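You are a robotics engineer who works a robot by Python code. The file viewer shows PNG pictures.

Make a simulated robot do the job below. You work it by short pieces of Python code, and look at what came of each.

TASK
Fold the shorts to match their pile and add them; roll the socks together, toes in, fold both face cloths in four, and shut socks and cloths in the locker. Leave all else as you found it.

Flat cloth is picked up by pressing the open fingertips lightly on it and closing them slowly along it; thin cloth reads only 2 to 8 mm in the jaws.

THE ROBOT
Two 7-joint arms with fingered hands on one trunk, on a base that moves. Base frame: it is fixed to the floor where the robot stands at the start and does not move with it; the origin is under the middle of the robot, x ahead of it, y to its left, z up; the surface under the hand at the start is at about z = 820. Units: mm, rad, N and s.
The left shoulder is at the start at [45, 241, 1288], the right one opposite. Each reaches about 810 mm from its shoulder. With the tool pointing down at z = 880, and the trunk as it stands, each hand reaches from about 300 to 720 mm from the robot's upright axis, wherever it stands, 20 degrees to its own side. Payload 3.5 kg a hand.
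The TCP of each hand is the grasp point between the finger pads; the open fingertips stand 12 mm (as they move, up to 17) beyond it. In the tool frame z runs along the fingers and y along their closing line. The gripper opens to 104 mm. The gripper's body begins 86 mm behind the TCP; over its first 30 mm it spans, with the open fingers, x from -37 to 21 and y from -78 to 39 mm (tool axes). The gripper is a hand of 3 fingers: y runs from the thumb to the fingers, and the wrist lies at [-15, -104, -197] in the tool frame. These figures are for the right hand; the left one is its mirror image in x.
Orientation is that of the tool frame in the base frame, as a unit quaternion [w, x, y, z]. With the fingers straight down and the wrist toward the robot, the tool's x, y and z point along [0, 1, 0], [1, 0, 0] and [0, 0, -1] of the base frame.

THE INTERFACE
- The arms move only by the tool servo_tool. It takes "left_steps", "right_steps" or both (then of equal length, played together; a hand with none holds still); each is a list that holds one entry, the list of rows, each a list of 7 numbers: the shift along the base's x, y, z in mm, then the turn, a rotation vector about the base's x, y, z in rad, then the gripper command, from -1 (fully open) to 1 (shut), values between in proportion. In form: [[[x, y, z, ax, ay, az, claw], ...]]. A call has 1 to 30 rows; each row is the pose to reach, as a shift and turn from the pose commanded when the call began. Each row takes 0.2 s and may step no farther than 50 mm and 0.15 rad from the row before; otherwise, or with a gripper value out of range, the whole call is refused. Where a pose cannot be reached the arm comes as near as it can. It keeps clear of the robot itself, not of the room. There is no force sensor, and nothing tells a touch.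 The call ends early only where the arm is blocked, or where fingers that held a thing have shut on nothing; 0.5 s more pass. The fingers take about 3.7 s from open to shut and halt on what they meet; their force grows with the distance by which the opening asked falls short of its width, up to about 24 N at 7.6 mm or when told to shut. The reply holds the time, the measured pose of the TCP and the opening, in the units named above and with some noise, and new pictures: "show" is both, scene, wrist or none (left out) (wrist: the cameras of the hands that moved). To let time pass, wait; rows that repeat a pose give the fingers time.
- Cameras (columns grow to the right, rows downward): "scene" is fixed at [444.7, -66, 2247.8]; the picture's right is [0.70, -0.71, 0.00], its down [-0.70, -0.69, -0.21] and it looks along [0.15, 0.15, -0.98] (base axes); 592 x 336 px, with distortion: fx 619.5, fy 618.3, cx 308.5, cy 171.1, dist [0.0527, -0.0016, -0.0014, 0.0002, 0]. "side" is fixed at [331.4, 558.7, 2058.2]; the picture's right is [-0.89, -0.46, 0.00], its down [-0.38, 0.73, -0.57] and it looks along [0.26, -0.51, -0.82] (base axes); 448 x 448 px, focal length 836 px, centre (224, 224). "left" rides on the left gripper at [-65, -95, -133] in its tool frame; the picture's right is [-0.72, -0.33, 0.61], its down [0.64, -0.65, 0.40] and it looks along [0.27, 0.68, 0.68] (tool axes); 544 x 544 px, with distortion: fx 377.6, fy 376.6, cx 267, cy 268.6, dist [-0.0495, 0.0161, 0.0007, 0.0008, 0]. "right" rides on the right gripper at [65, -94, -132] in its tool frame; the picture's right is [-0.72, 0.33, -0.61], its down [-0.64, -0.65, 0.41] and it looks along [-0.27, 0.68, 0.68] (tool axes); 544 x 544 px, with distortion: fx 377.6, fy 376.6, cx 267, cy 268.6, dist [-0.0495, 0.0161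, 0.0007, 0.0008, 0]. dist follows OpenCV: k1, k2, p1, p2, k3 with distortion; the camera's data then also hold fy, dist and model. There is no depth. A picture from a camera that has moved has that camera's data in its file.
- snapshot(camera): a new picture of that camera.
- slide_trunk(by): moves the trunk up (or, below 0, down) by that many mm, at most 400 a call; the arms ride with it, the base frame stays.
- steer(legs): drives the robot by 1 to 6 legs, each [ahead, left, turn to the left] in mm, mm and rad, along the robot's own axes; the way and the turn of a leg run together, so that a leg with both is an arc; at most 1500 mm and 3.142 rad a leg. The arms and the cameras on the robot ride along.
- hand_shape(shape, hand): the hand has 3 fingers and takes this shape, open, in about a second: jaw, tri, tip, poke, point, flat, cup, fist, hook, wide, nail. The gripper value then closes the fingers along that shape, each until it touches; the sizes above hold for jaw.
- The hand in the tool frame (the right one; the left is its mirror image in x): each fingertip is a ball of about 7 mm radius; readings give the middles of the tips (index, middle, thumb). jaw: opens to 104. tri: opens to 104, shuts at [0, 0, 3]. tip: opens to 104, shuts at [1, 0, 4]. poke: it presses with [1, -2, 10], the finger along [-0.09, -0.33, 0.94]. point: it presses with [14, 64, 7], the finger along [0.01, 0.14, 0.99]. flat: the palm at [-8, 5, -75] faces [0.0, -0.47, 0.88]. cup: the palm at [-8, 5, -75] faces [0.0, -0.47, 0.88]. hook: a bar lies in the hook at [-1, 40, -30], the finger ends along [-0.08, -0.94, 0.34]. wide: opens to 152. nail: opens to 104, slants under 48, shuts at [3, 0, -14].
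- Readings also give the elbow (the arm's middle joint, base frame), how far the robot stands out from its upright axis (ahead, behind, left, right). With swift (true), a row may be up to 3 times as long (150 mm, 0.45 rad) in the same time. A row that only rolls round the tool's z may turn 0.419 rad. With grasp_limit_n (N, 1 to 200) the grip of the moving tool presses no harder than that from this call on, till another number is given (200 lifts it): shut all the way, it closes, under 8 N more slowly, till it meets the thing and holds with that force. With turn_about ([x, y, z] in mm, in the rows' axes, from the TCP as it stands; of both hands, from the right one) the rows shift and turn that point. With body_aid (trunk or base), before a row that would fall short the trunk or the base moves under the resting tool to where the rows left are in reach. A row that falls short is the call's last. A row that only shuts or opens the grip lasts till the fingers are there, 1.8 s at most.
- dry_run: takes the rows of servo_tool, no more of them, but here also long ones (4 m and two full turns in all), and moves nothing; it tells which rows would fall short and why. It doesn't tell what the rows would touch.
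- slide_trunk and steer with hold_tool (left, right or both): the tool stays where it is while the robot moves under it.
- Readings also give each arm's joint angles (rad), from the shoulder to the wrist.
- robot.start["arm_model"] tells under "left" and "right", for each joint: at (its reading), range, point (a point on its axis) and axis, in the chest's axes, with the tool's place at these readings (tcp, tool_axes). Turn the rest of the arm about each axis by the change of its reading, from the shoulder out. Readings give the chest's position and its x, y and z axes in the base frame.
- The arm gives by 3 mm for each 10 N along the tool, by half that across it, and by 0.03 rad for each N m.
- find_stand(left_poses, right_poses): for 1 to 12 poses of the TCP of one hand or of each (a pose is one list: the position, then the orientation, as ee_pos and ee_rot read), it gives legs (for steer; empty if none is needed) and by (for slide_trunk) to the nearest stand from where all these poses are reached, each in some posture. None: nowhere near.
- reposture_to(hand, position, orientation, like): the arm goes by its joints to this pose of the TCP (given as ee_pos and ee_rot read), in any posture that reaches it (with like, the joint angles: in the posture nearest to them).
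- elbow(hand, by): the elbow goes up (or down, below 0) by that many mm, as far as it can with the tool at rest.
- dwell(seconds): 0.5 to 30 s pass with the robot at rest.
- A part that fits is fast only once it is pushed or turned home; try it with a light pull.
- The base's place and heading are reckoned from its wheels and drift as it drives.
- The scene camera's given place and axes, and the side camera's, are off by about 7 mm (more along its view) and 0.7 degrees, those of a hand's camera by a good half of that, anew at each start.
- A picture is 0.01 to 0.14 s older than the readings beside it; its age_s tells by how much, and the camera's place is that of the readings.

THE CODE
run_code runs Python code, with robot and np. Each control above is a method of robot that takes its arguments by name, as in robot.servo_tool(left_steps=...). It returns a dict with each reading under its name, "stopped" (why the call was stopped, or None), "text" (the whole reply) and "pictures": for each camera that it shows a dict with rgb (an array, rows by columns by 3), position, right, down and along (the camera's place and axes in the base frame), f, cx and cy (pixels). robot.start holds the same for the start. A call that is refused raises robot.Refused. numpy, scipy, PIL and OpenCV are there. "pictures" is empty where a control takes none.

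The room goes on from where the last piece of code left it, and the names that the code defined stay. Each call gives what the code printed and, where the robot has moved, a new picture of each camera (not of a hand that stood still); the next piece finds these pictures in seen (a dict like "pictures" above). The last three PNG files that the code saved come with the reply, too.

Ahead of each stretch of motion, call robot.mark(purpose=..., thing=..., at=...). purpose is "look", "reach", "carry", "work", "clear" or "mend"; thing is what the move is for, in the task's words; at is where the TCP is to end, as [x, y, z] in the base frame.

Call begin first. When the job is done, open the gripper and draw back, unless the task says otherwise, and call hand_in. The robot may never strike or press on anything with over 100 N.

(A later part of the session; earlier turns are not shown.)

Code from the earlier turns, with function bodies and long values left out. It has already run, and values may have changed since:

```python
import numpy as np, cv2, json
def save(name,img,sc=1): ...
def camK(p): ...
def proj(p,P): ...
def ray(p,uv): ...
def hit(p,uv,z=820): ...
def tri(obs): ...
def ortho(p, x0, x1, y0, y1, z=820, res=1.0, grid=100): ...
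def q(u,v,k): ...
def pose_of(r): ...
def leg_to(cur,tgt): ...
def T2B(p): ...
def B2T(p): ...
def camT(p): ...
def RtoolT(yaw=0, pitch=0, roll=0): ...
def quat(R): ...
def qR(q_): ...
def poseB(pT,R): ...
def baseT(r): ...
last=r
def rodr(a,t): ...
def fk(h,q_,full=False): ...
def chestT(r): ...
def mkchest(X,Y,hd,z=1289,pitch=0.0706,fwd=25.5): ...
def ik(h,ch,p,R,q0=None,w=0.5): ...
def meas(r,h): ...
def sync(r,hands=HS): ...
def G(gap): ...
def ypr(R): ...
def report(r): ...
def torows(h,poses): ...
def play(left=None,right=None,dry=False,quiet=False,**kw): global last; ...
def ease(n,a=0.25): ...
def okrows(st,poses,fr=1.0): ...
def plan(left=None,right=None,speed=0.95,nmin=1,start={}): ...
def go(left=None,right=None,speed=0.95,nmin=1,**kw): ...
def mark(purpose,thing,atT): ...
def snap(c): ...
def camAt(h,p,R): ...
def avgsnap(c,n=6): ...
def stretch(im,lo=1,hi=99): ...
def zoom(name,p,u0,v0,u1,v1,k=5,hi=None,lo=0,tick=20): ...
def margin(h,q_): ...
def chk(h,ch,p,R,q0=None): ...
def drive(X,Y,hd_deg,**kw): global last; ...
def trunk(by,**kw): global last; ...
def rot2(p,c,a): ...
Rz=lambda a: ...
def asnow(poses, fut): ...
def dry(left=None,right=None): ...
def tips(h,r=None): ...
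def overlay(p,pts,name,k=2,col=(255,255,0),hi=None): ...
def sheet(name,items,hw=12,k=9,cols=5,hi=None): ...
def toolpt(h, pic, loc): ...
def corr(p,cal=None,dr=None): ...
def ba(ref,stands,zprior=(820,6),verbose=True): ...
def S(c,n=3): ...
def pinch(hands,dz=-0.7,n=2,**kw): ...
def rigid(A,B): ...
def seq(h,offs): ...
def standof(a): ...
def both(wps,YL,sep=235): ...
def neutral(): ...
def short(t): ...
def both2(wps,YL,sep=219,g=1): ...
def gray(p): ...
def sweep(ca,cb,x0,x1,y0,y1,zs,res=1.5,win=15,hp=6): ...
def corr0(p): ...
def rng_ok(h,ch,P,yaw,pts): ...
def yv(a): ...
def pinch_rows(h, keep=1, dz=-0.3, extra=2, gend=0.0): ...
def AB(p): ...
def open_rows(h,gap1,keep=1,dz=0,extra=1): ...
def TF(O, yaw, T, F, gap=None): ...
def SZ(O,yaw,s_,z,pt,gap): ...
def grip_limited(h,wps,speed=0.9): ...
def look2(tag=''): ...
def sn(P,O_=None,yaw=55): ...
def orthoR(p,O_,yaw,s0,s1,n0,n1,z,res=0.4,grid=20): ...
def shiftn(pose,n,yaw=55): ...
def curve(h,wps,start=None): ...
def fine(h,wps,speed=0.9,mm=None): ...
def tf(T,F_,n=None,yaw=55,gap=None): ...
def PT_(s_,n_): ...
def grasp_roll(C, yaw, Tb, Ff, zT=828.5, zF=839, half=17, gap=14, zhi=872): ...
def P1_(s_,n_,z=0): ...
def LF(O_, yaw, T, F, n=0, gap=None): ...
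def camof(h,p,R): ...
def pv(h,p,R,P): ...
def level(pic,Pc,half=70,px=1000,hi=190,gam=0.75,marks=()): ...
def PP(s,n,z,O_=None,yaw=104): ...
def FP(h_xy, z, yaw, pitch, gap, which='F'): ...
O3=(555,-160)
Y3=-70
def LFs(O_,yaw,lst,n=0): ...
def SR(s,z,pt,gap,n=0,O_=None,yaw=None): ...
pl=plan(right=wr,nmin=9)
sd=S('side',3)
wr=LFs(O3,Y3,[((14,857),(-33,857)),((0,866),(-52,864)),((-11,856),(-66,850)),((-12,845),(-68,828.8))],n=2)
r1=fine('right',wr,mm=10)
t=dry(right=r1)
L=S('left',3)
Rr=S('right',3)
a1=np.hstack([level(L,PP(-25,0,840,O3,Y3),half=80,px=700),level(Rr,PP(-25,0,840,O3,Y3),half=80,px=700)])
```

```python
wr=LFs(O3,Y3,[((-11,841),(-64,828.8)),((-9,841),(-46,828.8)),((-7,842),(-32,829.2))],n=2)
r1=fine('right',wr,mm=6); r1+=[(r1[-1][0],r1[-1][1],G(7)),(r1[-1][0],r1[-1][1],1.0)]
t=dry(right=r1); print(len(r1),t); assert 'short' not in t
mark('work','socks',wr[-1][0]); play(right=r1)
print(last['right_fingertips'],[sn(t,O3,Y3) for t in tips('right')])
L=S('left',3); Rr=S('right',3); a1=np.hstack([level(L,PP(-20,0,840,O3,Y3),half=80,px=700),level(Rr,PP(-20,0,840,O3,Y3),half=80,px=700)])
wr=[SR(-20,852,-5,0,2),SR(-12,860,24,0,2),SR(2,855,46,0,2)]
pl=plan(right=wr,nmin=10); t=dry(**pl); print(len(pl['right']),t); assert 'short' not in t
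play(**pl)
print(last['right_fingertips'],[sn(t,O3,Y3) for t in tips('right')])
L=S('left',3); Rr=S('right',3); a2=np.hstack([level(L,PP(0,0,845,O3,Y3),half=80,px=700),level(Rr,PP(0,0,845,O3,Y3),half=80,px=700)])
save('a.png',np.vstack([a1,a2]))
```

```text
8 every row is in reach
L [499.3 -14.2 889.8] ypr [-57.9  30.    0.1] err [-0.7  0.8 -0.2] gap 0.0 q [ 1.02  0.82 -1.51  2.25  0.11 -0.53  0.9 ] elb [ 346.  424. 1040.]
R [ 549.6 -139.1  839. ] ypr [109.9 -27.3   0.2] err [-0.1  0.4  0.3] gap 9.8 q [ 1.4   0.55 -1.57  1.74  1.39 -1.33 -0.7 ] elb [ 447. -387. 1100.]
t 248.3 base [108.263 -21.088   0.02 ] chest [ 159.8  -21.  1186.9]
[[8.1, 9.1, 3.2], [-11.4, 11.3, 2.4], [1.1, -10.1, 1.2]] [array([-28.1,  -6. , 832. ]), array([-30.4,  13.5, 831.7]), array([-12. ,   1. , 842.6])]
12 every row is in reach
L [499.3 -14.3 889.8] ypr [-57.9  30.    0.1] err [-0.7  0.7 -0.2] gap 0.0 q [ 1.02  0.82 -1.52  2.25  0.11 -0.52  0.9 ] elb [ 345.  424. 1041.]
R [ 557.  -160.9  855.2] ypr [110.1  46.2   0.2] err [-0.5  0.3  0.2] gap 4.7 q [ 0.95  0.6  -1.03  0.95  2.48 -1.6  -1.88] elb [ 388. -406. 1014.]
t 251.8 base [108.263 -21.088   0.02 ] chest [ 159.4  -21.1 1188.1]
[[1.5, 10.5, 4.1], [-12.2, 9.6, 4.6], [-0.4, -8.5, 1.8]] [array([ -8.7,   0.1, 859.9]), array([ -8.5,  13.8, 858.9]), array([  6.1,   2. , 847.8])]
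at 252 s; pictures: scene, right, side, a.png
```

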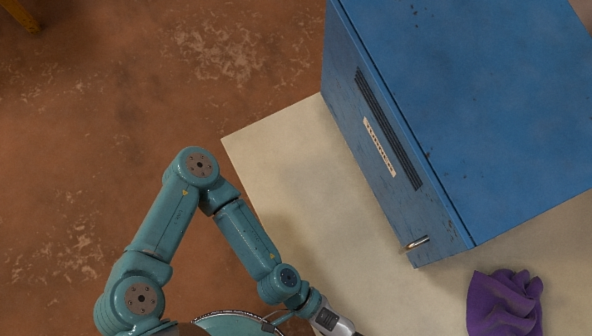

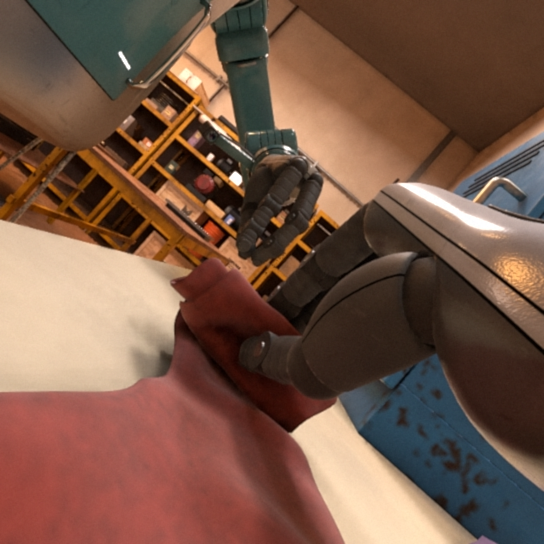

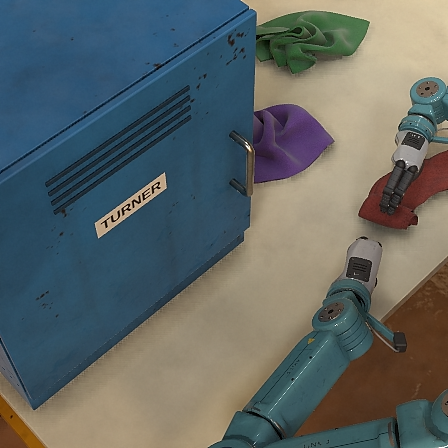

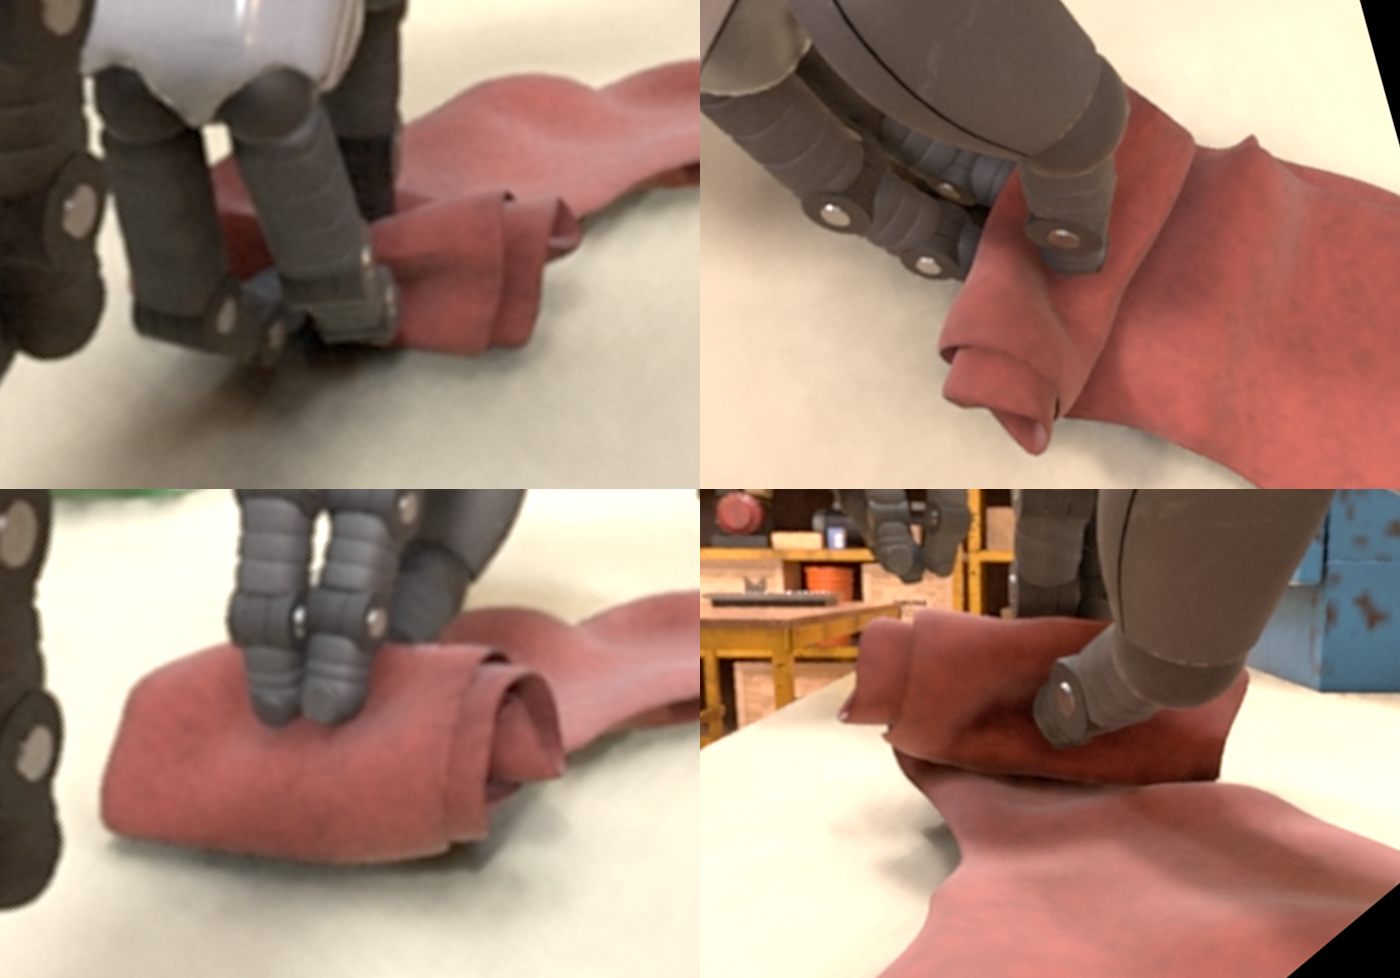

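```python
mark('work','socks',PP(25,2,848,O3,Y3))
play(right=fine('right',[SR(7,847.5,46,0,2)],mm=5),quiet=True)
wr=LFs(O3,Y3,[((25,841),(-1,853)),((47,844),(5,852)),((55,848),(8,845))],n=2)
r1=fine('right',wr,mm=6); t=dry(right=r1); print(len(r1),t); assert 'short' not in t
play(right=r1)
print(last['right_fingertips'],[sn(t,O3,Y3) for t in tips('right')])
L=S('left',3); Rr=S('right',3); sd=S('side',3); save('a.png',np.hstack([level(L,PP(5,0,840,O3,Y3),half=80,px=750),level(Rr,PP(5,0,840,O3,Y3),half=80,px=750)]))
save('b.png',np.hstack([orthoR(Rr,O3,Y3,-50,150,-110,70,836,res=0.35),orthoR(L,O3,Y3,-50,150,-110,70,828,res=0.35),orthoR(sd,O3,Y3,-50,150,-110,70,834,res=0.35)]))
```

```text
9 every row is in reach
L [499.4 -14.2 889.7] ypr [-57.9  30.    0.3] err [-0.6  0.8 -0.3] gap 0.0 q [ 1.02  0.82 -1.51  2.25  0.11 -0.53  0.9 ] elb [ 346.  424. 1040.]
R [ 567.5 -188.3  850.7] ypr [110.   -3.7   0.1] err [-0.1  0.5  0.7] gap 31.6 q [ 1.27  0.78 -1.35  1.59  1.81 -1.24 -1.23] elb [ 402. -449. 1090.]
t 255.5 base [108.263 -21.088   0.02 ] chest [ 159.8  -20.9 1187. ]
[[5.8, 23.8, 3.6], [-11.1, 22.3, 3.7], [-0.4, -23.4, 3.4]] [array([  7.3,  -3.8, 845.6]), array([  8.8,  13.1, 845.6]), array([ 54.4,   2.4, 848.8])]
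at 256 s; pictures: scene, right, side, a.png, b.png
```

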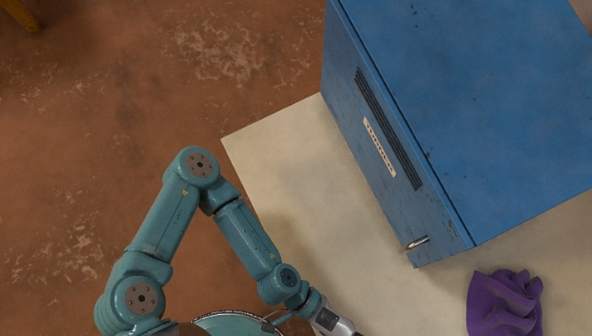

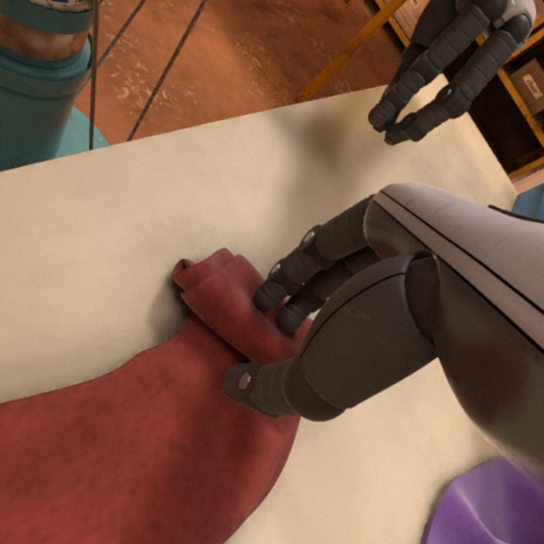

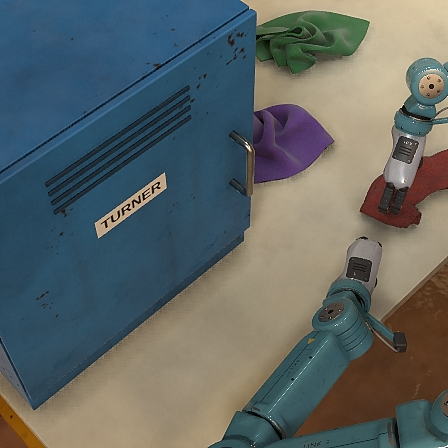

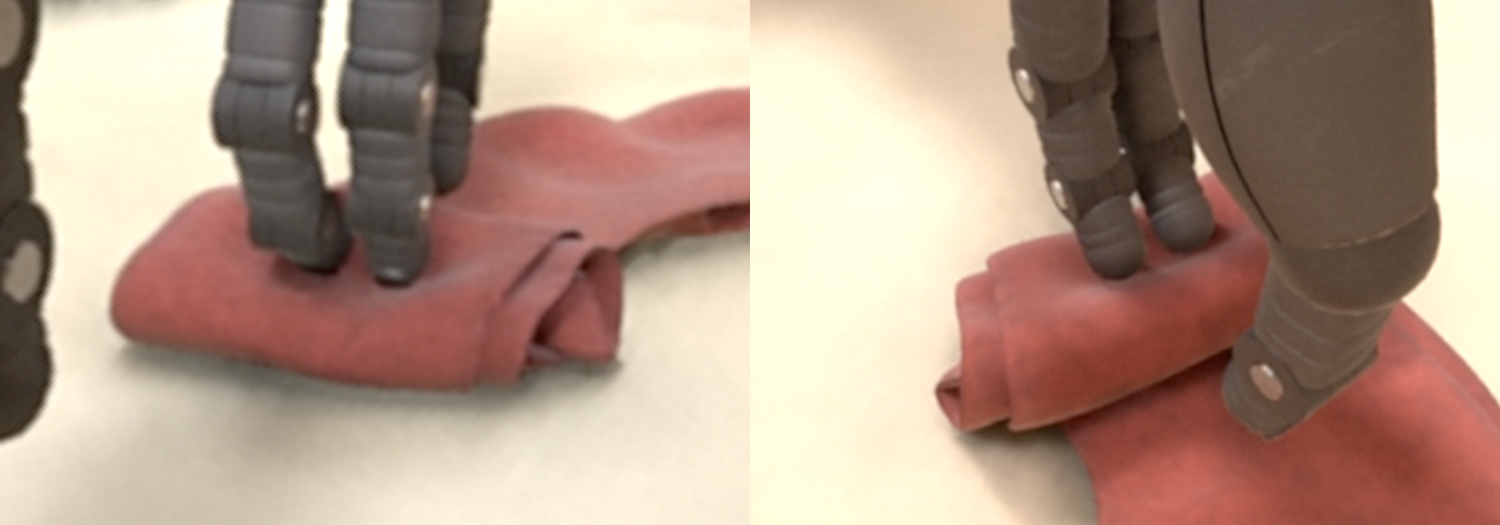

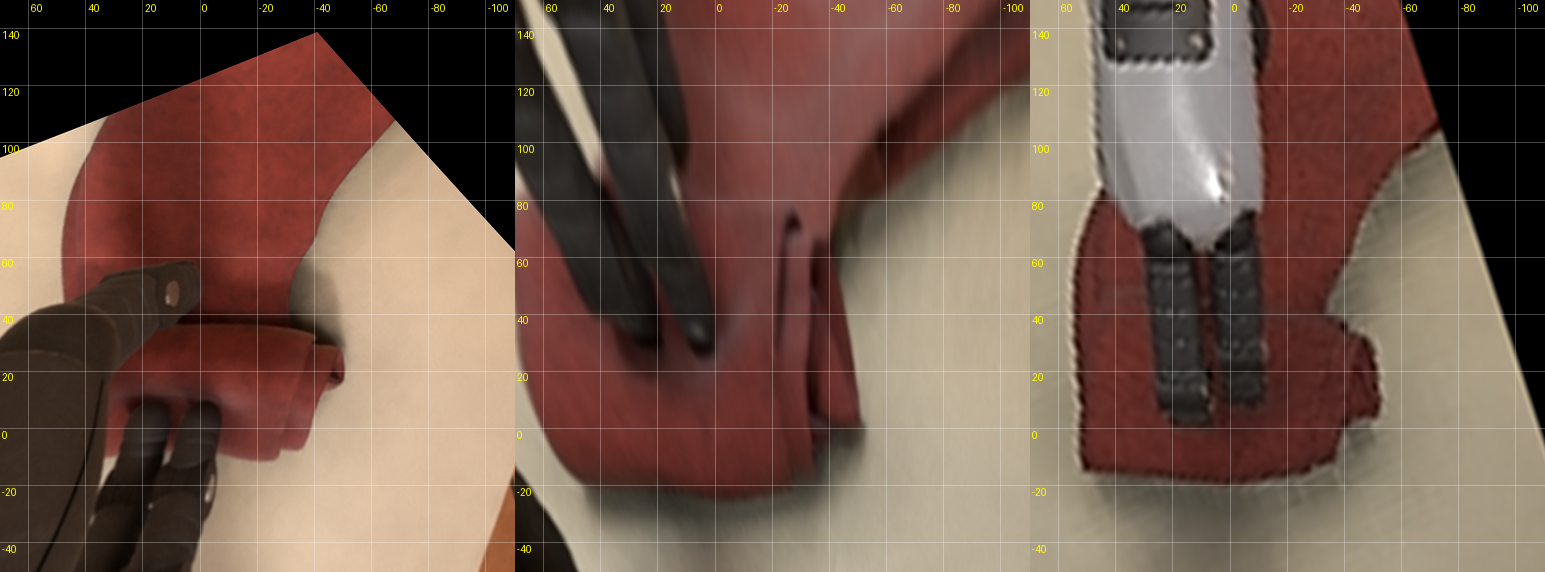

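```python
def straddle(O_,yaw,sF0,sT0,zT0,rear,front,ztop,n):
    # fingers leave the roll's top and go behind it; thumb lands on its front top
    sT=front-12
    return LFs(O_,yaw,[((sT0+1,ztop+9),(sF0-1,ztop+9)),((sT+12,ztop+17),(rear-2,ztop+15)),((sT+1,ztop+7),(rear-16,ztop)),((sT,ztop-4),(rear-18,828.8))],n=n)
wr=straddle(O3,Y3,8,55,848,-23,36,852,5)
r1=fine('right',wr,mm=10); t=dry(right=r1); print(len(r1),t); assert 'short' not in t
mark('work','socks',wr[-1][0]); play(right=r1,quiet=True)
L=S('left',3); Rr=S('right',3); a0=np.hstack([level(L,PP(5,0,840,O3,Y3),half=80,px=600),level(Rr,PP(5,0,840,O3,Y3),half=80,px=600)])
wr=LFs(O3,Y3,[((25,844),(-36,828.8)),((26,844),(-16,828.8)),((28,845),(1,829.2))],n=5)
r1=fine('right',wr,mm=6); r1+=[(r1[-1][0],r1[-1][1],G(10)),(r1[-1][0],r1[-1][1],G(4))]
t=dry(right=r1); print(len(r1),t); assert 'short' not in t
play(right=r1)
print(last['right_fingertips'],[sn(t,O3,Y3) for t in tips('right')])
L=S('left',3); Rr=S('right',3); a1=np.hstack([level(L,PP(10,0,840,O3,Y3),half=80,px=600),level(Rr,PP(10,0,840,O3,Y3),half=80,px=600)])
save('a.png',np.vstack([a0,a1]))
```

```text
17 every row is in reach
9 every row is in reach
L [499.3 -14.2 889.8] ypr [-57.9  30.    0.3] err [-0.7  0.8 -0.2] gap 0.0 q [ 1.02  0.82 -1.51  2.25  0.11 -0.53  0.9 ] elb [ 346.  424. 1041.]
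R [ 563.9 -169.6  840.4] ypr [110.  -30.1  -0. ] err [-0.2  0.7  0.3] gap 11.7 q [ 1.41  0.59 -1.57  1.72  1.38 -1.36 -0.76] elb [ 443. -399. 1105.]
t 261.9 base [108.263 -21.088   0.02 ] chest [ 159.8  -21.1 1187.3]
[[6.5, 10.7, 3.3], [-11.0, 11.9, 3.6], [0.9, -11.7, 2.3]] [array([  4.5,  -1.4, 832.2]), array([  3.6,  16.1, 831.3]), array([ 23.3,   4.2, 844.3])]
at 262 s; pictures: scene, right, side, a.png
```

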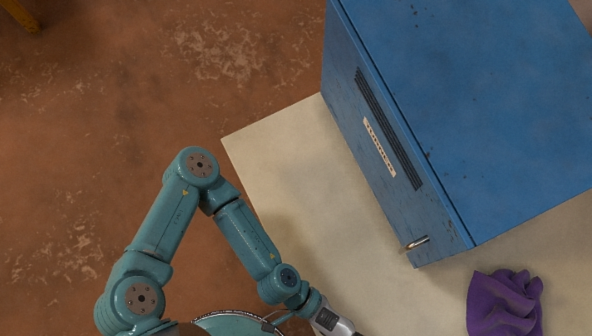

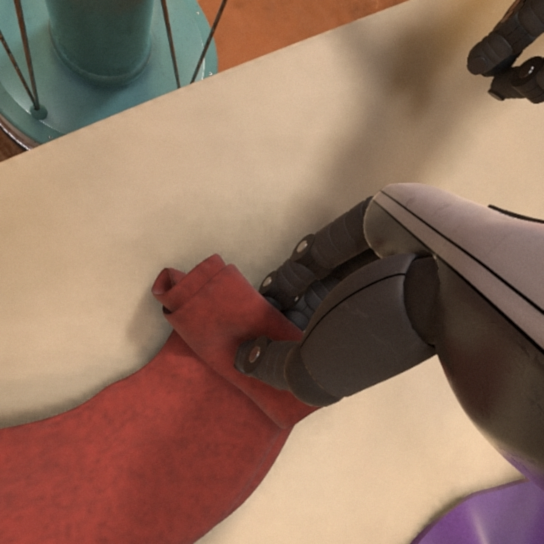

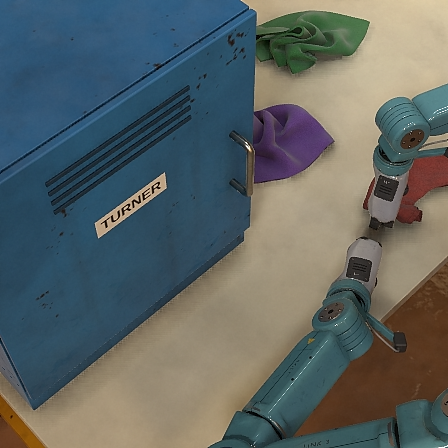

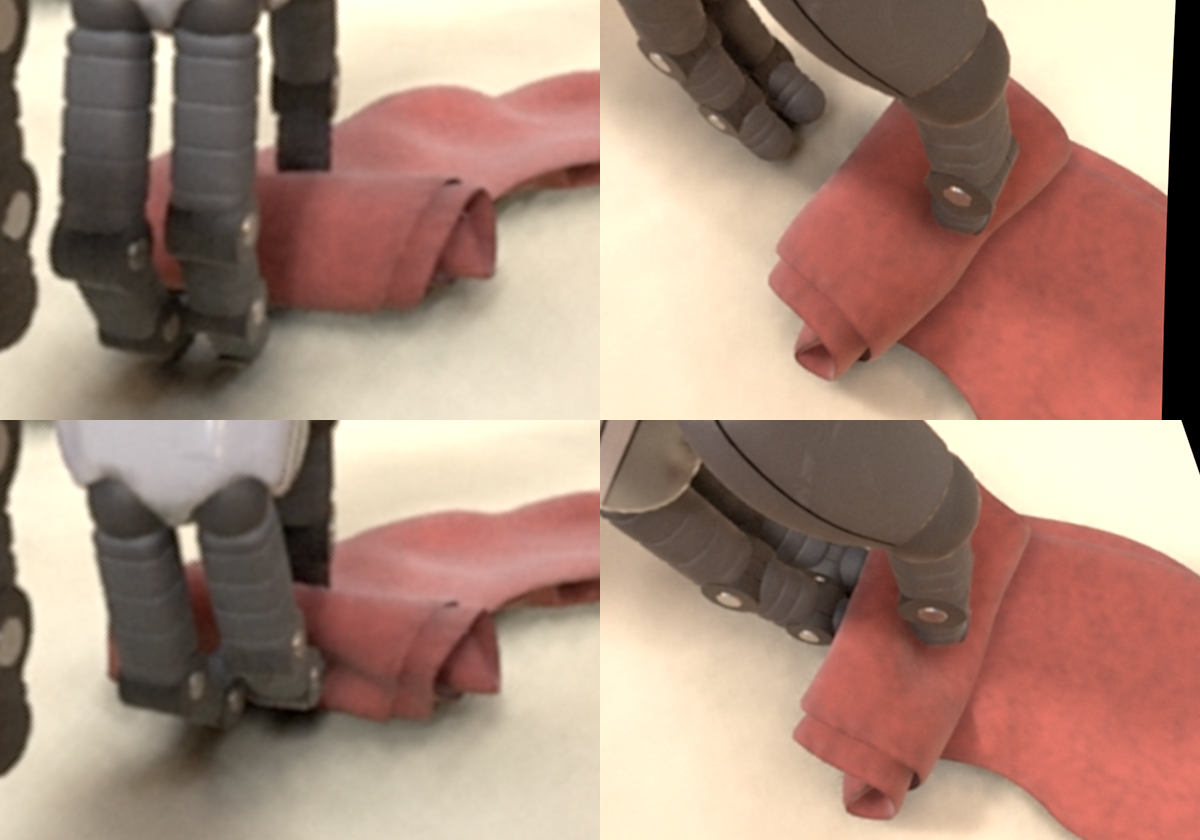

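```python
O4=PP(46,0,0,O3,Y3)[:2]; Y4=-95
def SRy(s,n,z,pt,yawd,gap,O_,yaw): return (PP(s,n,z,O_,yaw),RtoolT(yaw+180+yawd,pt),G(gap))
wr=[SRy(14,5,855,-6,-4,4,O3,Y3),SRy(27,4,864,22,-15,4,O3,Y3),SRy(44,0,856,46,-25,4,O3,Y3)]
pl=plan(right=wr,nmin=10); t=dry(**pl); print(len(pl['right']),t); assert 'short' not in t
mark('work','socks',wr[-1][0]); play(**pl)
print(last['right_fingertips'],[sn(t,O4,Y4) for t in tips('right')])
L=S('left',3); Rr=S('right',3); sd=S('side',3); save('a.png',np.hstack([level(L,PP(0,0,845,O4,Y4),half=80,px=700),level(Rr,PP(0,0,845,O4,Y4),half=80,px=700)]))
save('b.png',np.hstack([orthoR(L,O4,Y4,-60,150,-110,70,828,res=0.35),orthoR(sd,O4,Y4,-60,150,-110,70,834,res=0.35)]))
```

```text
13 every row is in reach
L [499.3 -14.3 889.7] ypr [-57.9  29.9   0.2] err [-0.7  0.7 -0.3] gap 0.0 q [ 1.02  0.82 -1.52  2.25  0.11 -0.52  0.9 ] elb [ 345.  424. 1041.]
R [ 570.  -201.3  856.2] ypr [85.2 46.  -0.4] err [-0.   0.   0.2] gap 7.4 q [ 0.66  0.88 -0.83  1.34  2.58 -1.14 -1.84] elb [ 309. -477. 1013.]
t 265.0 base [108.263 -21.088   0.02 ] chest [ 159.6  -21.  1187.9]
[[6.0, 11.8, 5.2], [-10.2, 11.6, 5.8], [0.5, -10.7, 3.5]] [array([-13.8,  -6.9, 861. ]), array([-14. ,   9.4, 860.6]), array([  3.1,  -1.3, 846.1])]
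at 270 s; pictures: scene, right, side, a.png, b.png
```

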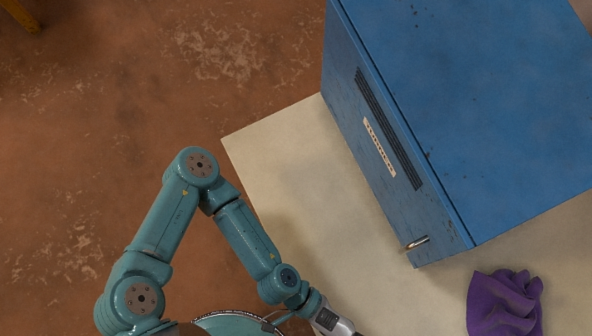

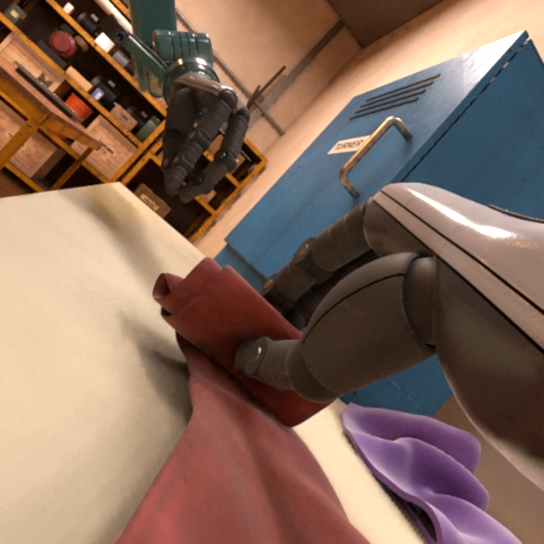

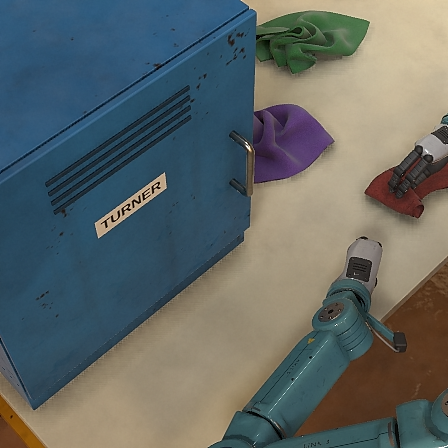

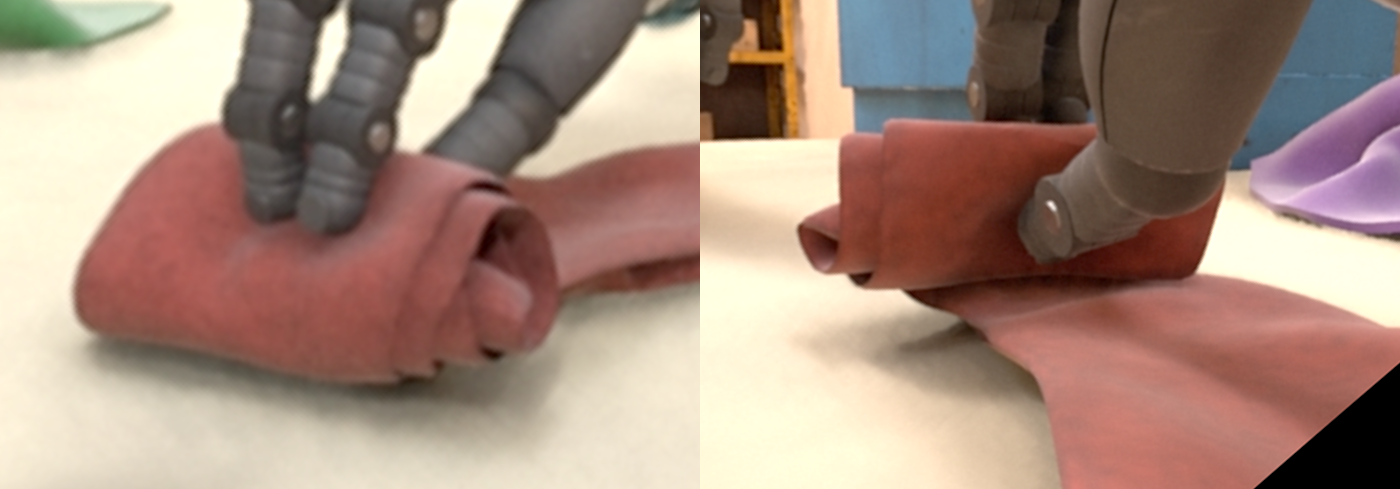

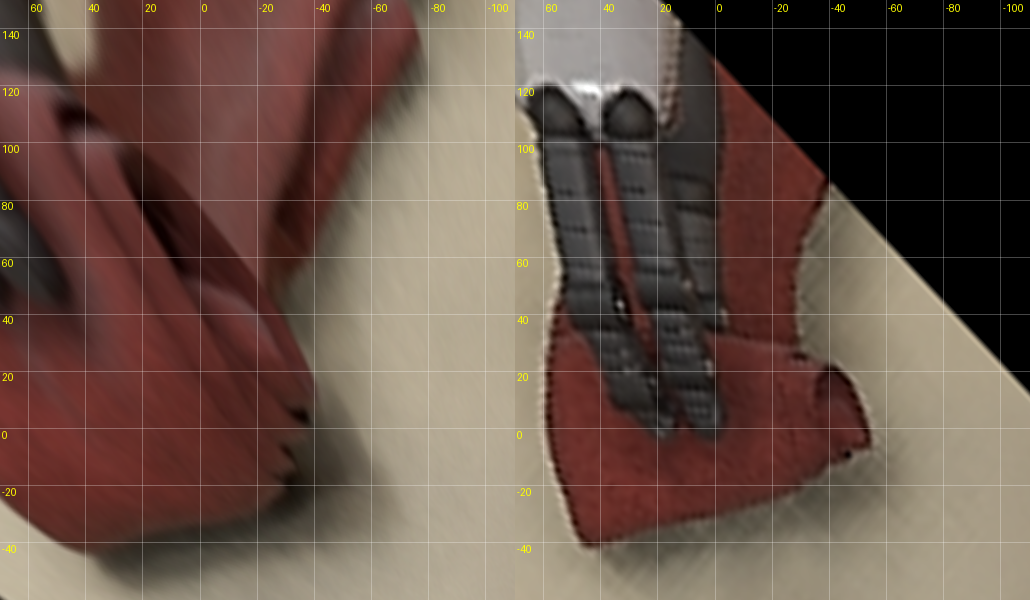

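```python
O4=PP(0,2,0,O4,Y4)[:2]; Y4=-100
mark('work','socks',PP(25,0,850,O4,Y4))
play(right=fine('right',[SRy(4,0,849,46,0,4,O4,Y4)],mm=5),quiet=True)
wr=LFs(O4,Y4,[((24,842),(-3,856)),((47,845),(3,855)),((57,850),(7,847))],n=0)
r1=fine('right',wr,mm=6); t=dry(right=r1); print(len(r1),t); assert 'short' not in t
play(right=r1)
print(last['right_fingertips'],[sn(t,O4,Y4) for t in tips('right')])
L=S('left',3); Rr=S('right',3); sd=S('side',3); save('a.png',np.hstack([level(L,PP(5,0,840,O4,Y4),half=80,px=750),level(Rr,PP(5,0,840,O4,Y4),half=80,px=750)]))
save('b.png',np.hstack([orthoR(Rr,O4,Y4,-60,220,-110,80,836,res=0.4),orthoR(L,O4,Y4,-60,220,-110,80,826,res=0.4),orthoR(sd,O4,Y4,-60,220,-110,80,834,res=0.4)]))
```

```text
9 every row is in reach
L [499.3 -14.3 889.7] ypr [-57.9  30.    0.1] err [-0.7  0.7 -0.3] gap 0.0 q [ 1.02  0.82 -1.52  2.25  0.11 -0.53  0.9 ] elb [ 346.  424. 1041.]
R [ 566.9 -234.1  851.9] ypr [79.9 -3.6 -0.1] err [-0.3  0.6 -0.1] gap 34.7 q [ 1.04  0.99 -1.12  1.79  1.59 -1.07 -0.75] elb [ 343. -496. 1079.]
t 274.2 base [108.263 -21.088   0.02 ] chest [ 159.7  -21.1 1187.5]
[[6.0, 25.2, 4.2], [-11.0, 25.3, 3.7], [-0.1, -24.9, 2.9]] [array([  6.4,  -6.3, 846.1]), array([  6.3,  10.7, 846.6]), array([ 56.3,  -0.4, 850.6])]
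at 275 s; pictures: scene, right, side, a.png, b.png
```

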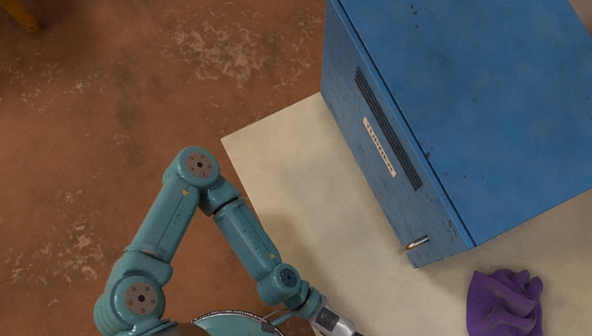

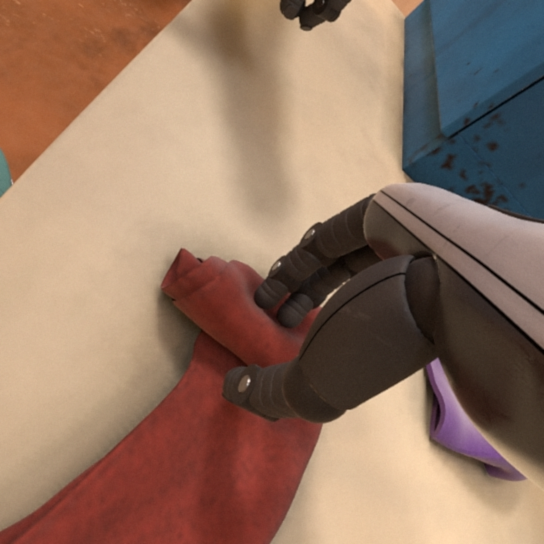

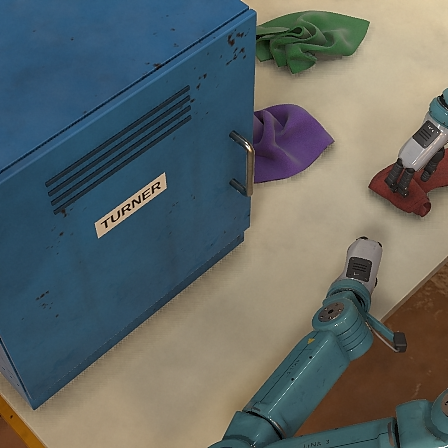

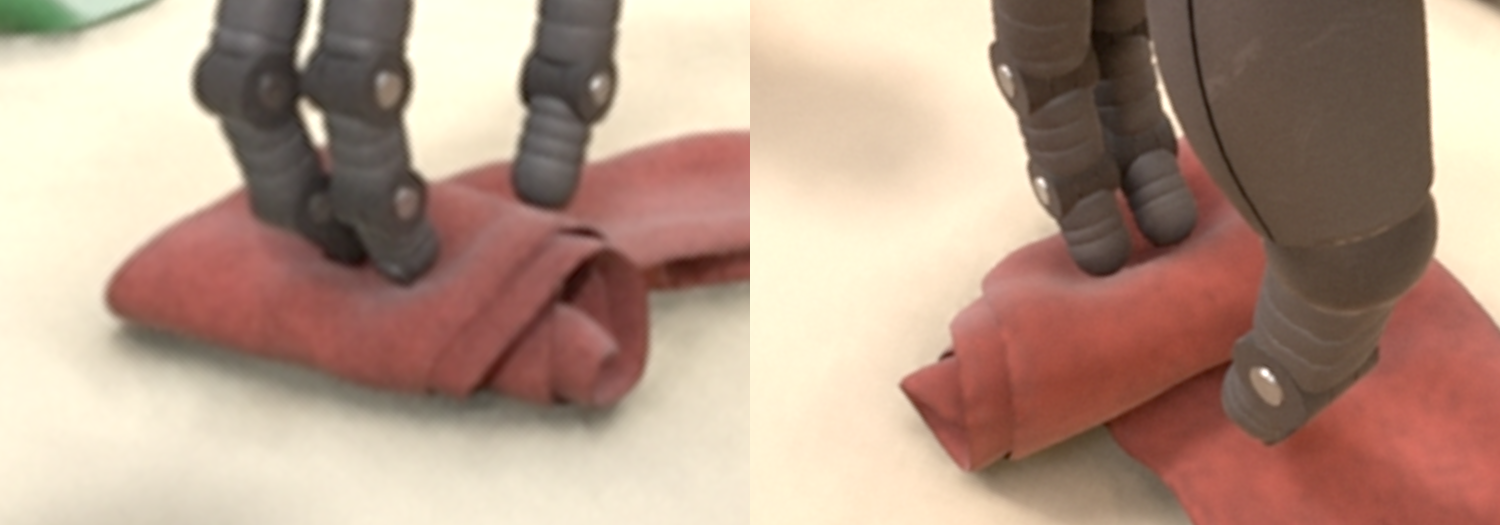

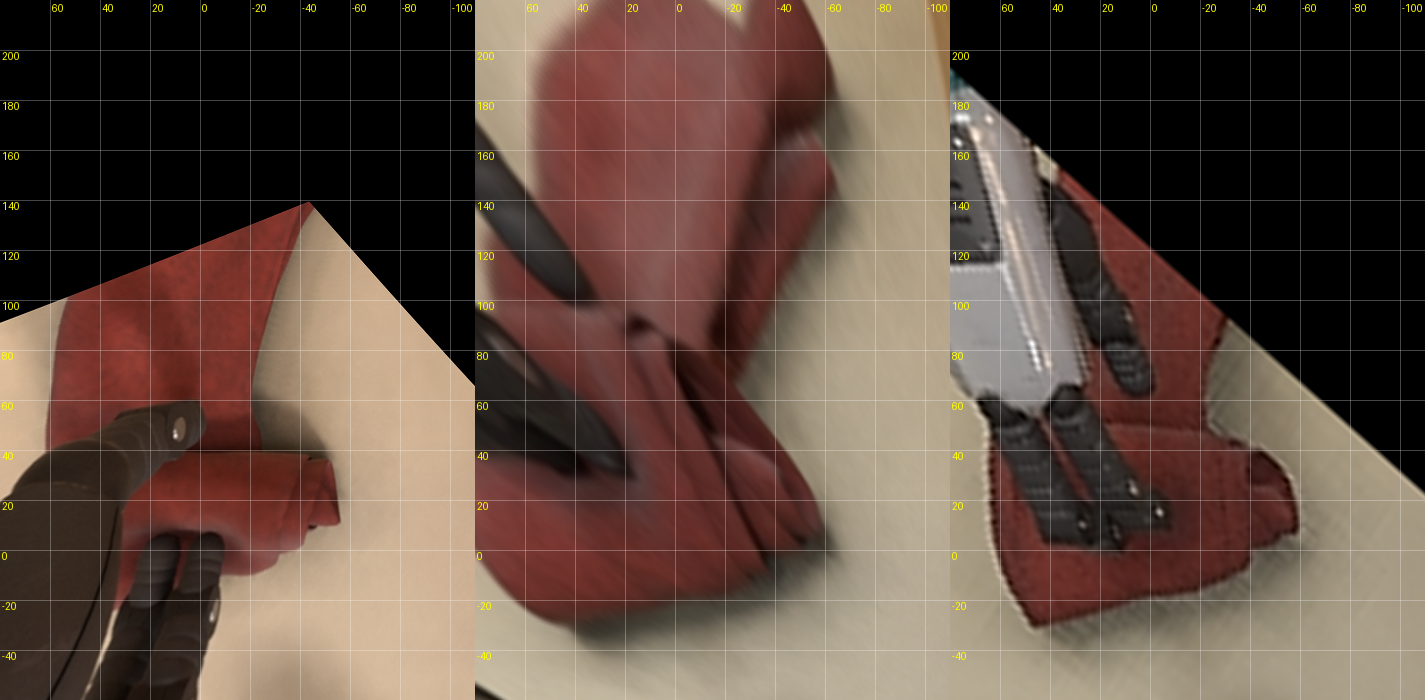

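```python
wr=straddle(O4,Y4,7,57,850,-24,41,856,8)
r1=fine('right',wr,mm=10); t=dry(right=r1); print(len(r1),t); assert 'short' not in t
mark('work','socks',wr[-1][0]); play(right=r1,quiet=True)
L=S('left',3); Rr=S('right',3); a0=np.hstack([level(L,PP(5,0,840,O4,Y4),half=80,px=600),level(Rr,PP(5,0,840,O4,Y4),half=80,px=600)])
save('a.png',a0); print([sn(t,O4,Y4) for t in tips('right')])
```

```text
22 every row is in reach
[array([-41.4,   1.6, 828.8]), array([-41.8,  18.7, 829. ]), array([ 28.1,   7.8, 852.5])]
at 280 s; pictures: scene, right, side, a.png
```

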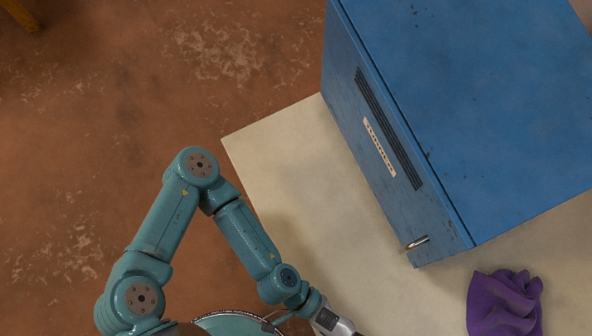

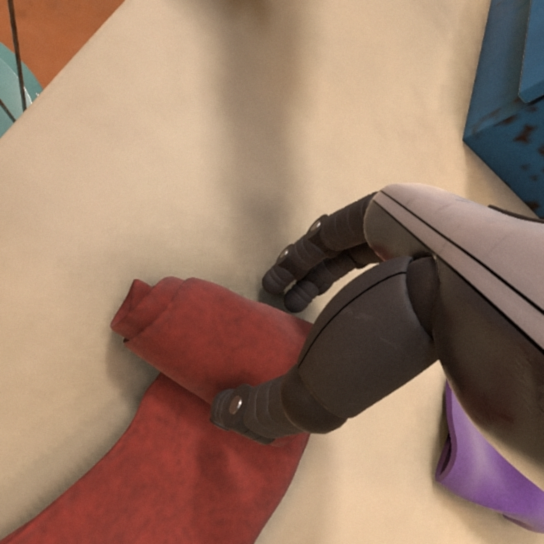

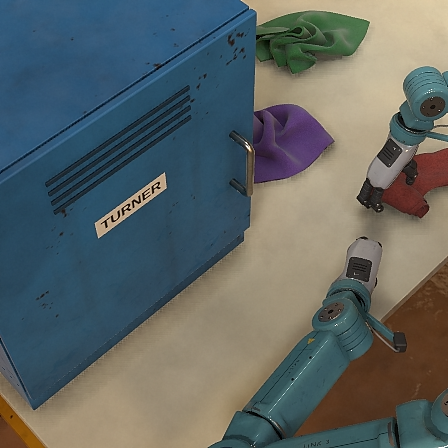

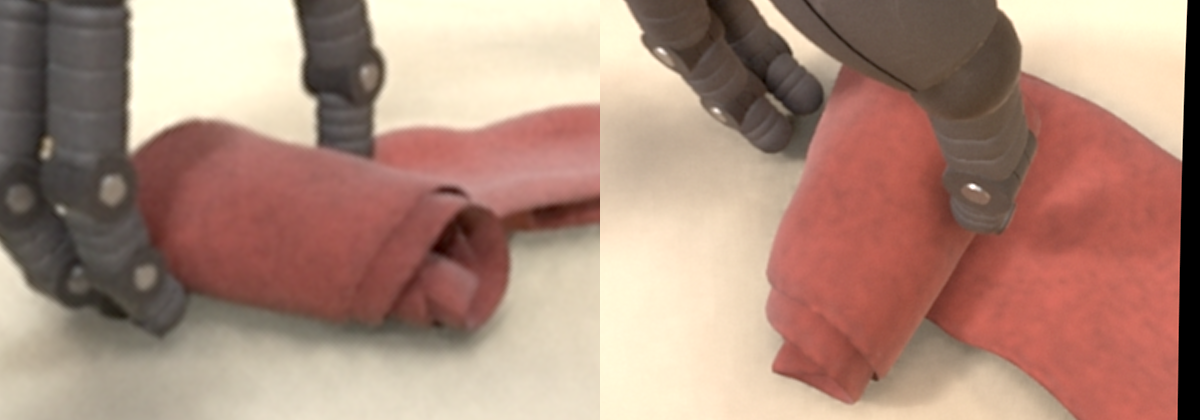

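```python
wr=LFs(O4,Y4,[((23,852),(-40,828.8)),((22,847),(-22,828.8)),((23,847),(-5,829.2))],n=8)
r1=fine('right',wr,mm=6); r1+=[(r1[-1][0],r1[-1][1],G(13)),(r1[-1][0],r1[-1][1],G(7))]
t=dry(right=r1); print(len(r1),t); assert 'short' not in t
mark('work','socks',wr[-1][0]); play(right=r1)
print(last['right_fingertips'],[sn(t,O4,Y4) for t in tips('right')])
L=S('left',3); Rr=S('right',3); a1=np.hstack([level(L,PP(10,0,840,O4,Y4),half=80,px=650),level(Rr,PP(10,0,840,O4,Y4),half=80,px=650)])
wr=[SRy(11,9,857,-8,-2,7,O4,Y4),SRy(29,13,867,22,-7,7,O4,Y4),SRy(51,16,858,46,-12,7,O4,Y4)]
pl=plan(right=wr,nmin=10); t=dry(**pl); print(len(pl['right']),t); assert 'short' not in t
mark('work','socks',wr[-1][0]); play(**pl)
O5=PP(51,16,0,O4,Y4)[:2]; Y5=-112
print(last['right_fingertips'],[sn(t,O5,Y5) for t in tips('right')])
L=S('left',3); Rr=S('right',3); a2=np.hstack([level(L,PP(10,0,845,O5,Y5),half=80,px=650),level(Rr,PP(0,0,845,O5,Y5),half=80,px=650)])
save('a.png',np.vstack([a1,a2]))
```

```text
9 every row is in reach
L [499.3 -14.2 889.8] ypr [-57.9  30.    0.1] err [-0.7  0.8 -0.2] gap 0.0 q [ 1.02  0.82 -1.52  2.25  0.11 -0.53  0.9 ] elb [ 346.  424. 1041.]
R [ 579.5 -211.7  841.7] ypr [ 79.7 -32.3  -0.3] err [0.1 0.1 0.6] gap 11.3 q [ 1.26  0.65 -1.33  1.66  1.24 -1.48 -0.4 ] elb [ 422. -416. 1078.]
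t 282.8 base [108.263 -21.088   0.02 ] chest [ 159.7  -21.  1187.5]
[[10.7, 9.0, 3.4], [-9.7, 10.3, 1.0], [3.4, -11.7, 1.7]] [array([  1.2,  -2.5, 834. ]), array([ -1.1,  17.9, 835.4]), array([ 17.8,   4.7, 846.5])]
13 every row is in reach
L [499.2 -14.2 889.9] ypr [-57.9  29.9   0.2] err [-0.8  0.8 -0.1] gap 0.0 q [ 1.02  0.82 -1.51  2.25  0.11 -0.53  0.9 ] elb [ 346.  424. 1040.]
R [ 579.7 -256.3  858. ] ypr [68.1 45.9 -0.2] err [0.  0.1 0. ] gap 8.6 q [ 0.32  0.95 -0.47  1.49  2.56 -0.95 -1.79] elb [ 248. -497. 1005.]
t 286.2 base [108.263 -21.088   0.02 ] chest [ 159.8  -21.  1187. ]
[[6.1, 8.4, 4.1], [-11.8, 10.3, 3.1], [0.4, -14.4, 2.7]] [array([ -8.9,  -6.1, 861.2]), array([ -9.5,  11.8, 863.3]), array([  8. ,  -0.4, 845.8])]
at 286 s; pictures: scene, right, side, a.png
```

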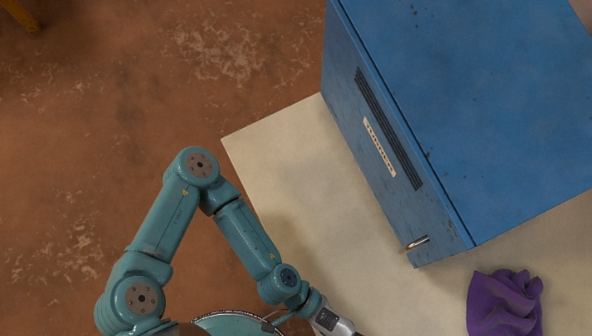

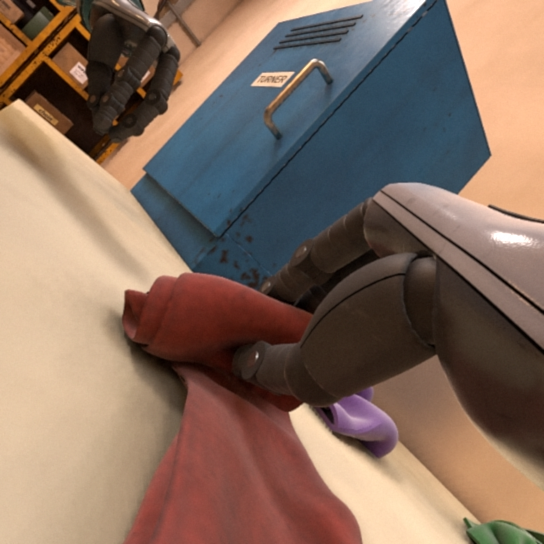

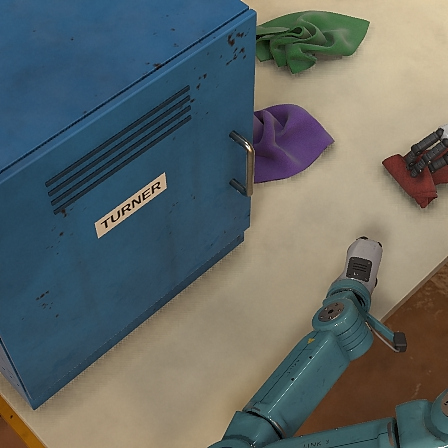

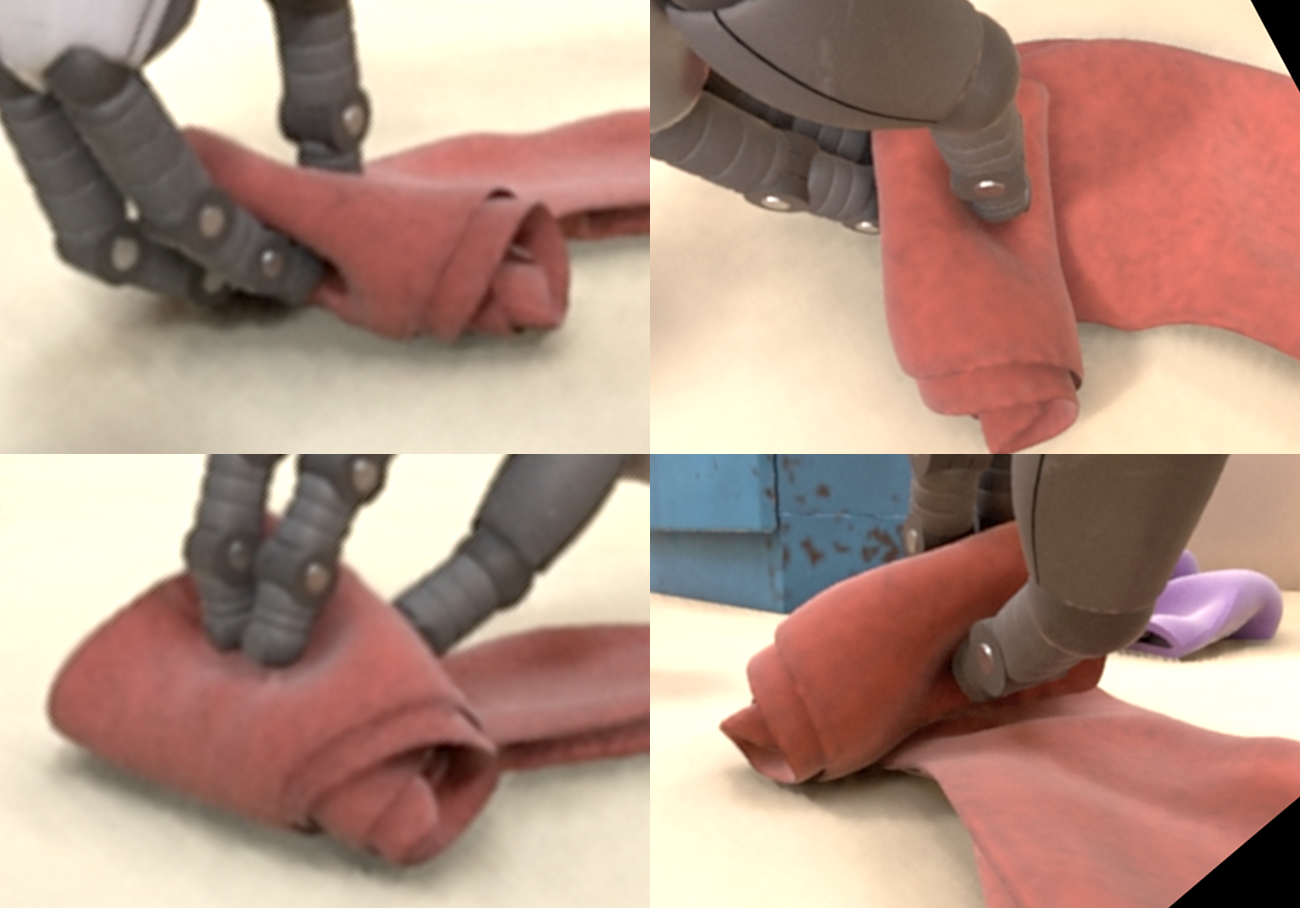

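```python
O5=PP(0,7,0,O5,Y5)[:2]
mark('work','socks',PP(35,0,850,O5,Y5))
play(right=fine('right',[SRy(6,0,851,46,0,7,O5,Y5)],mm=5),quiet=True)
wr=LFs(O5,Y5,[((28,843),(0,859)),((54,846),(8,858)),((68,851),(15,849))],n=0)
r1=fine('right',wr,mm=6); t=dry(right=r1); print(len(r1),t); assert 'short' not in t
play(right=r1)
print(last['right_fingertips'],[sn(t,O5,Y5) for t in tips('right')])
L=S('left',3); Rr=S('right',3); sd=S('side',3); save('a.png',np.hstack([level(L,PP(25,0,840,O5,Y5),half=110,px=750),level(Rr,PP(15,0,840,O5,Y5),half=90,px=750)]))
save('b.png',np.hstack([orthoR(Rr,O5,Y5,-60,200,-110,80,836,res=0.4),orthoR(L,O5,Y5,-60,200,-110,80,824,res=0.4),orthoR(sd,O5,Y5,-60,200,-110,80,834,res=0.4)]))
```

```text
9 every row is in reach
L [499.2 -14.3 889.8] ypr [-57.9  30.    0.3] err [-0.8  0.7 -0.2] gap 0.0 q [ 1.02  0.82 -1.52  2.25  0.11 -0.52  0.9 ] elb [ 345.  424. 1041.]
R [ 570.  -296.6  853.6] ypr [67.9 -1.9 -0.1] err [-0.6  0.8  0.1] gap 38.6 q [ 0.81  1.12 -0.86  1.79  1.59 -1.04 -0.73] elb [ 299. -520. 1078.]
t 290.1 base [108.263 -21.088   0.02 ] chest [ 159.3  -21.1 1188.4]
[[5.5, 27.2, 4.2], [-10.9, 26.0, 3.0], [-0.3, -27.1, 3.8]] [array([ 13.8,  -6.3, 848.5]), array([ 15. ,  10.1, 849.8]), array([ 68.1,  -0.6, 850.7])]
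at 290 s; pictures: scene, right, side, a.png, b.png
```

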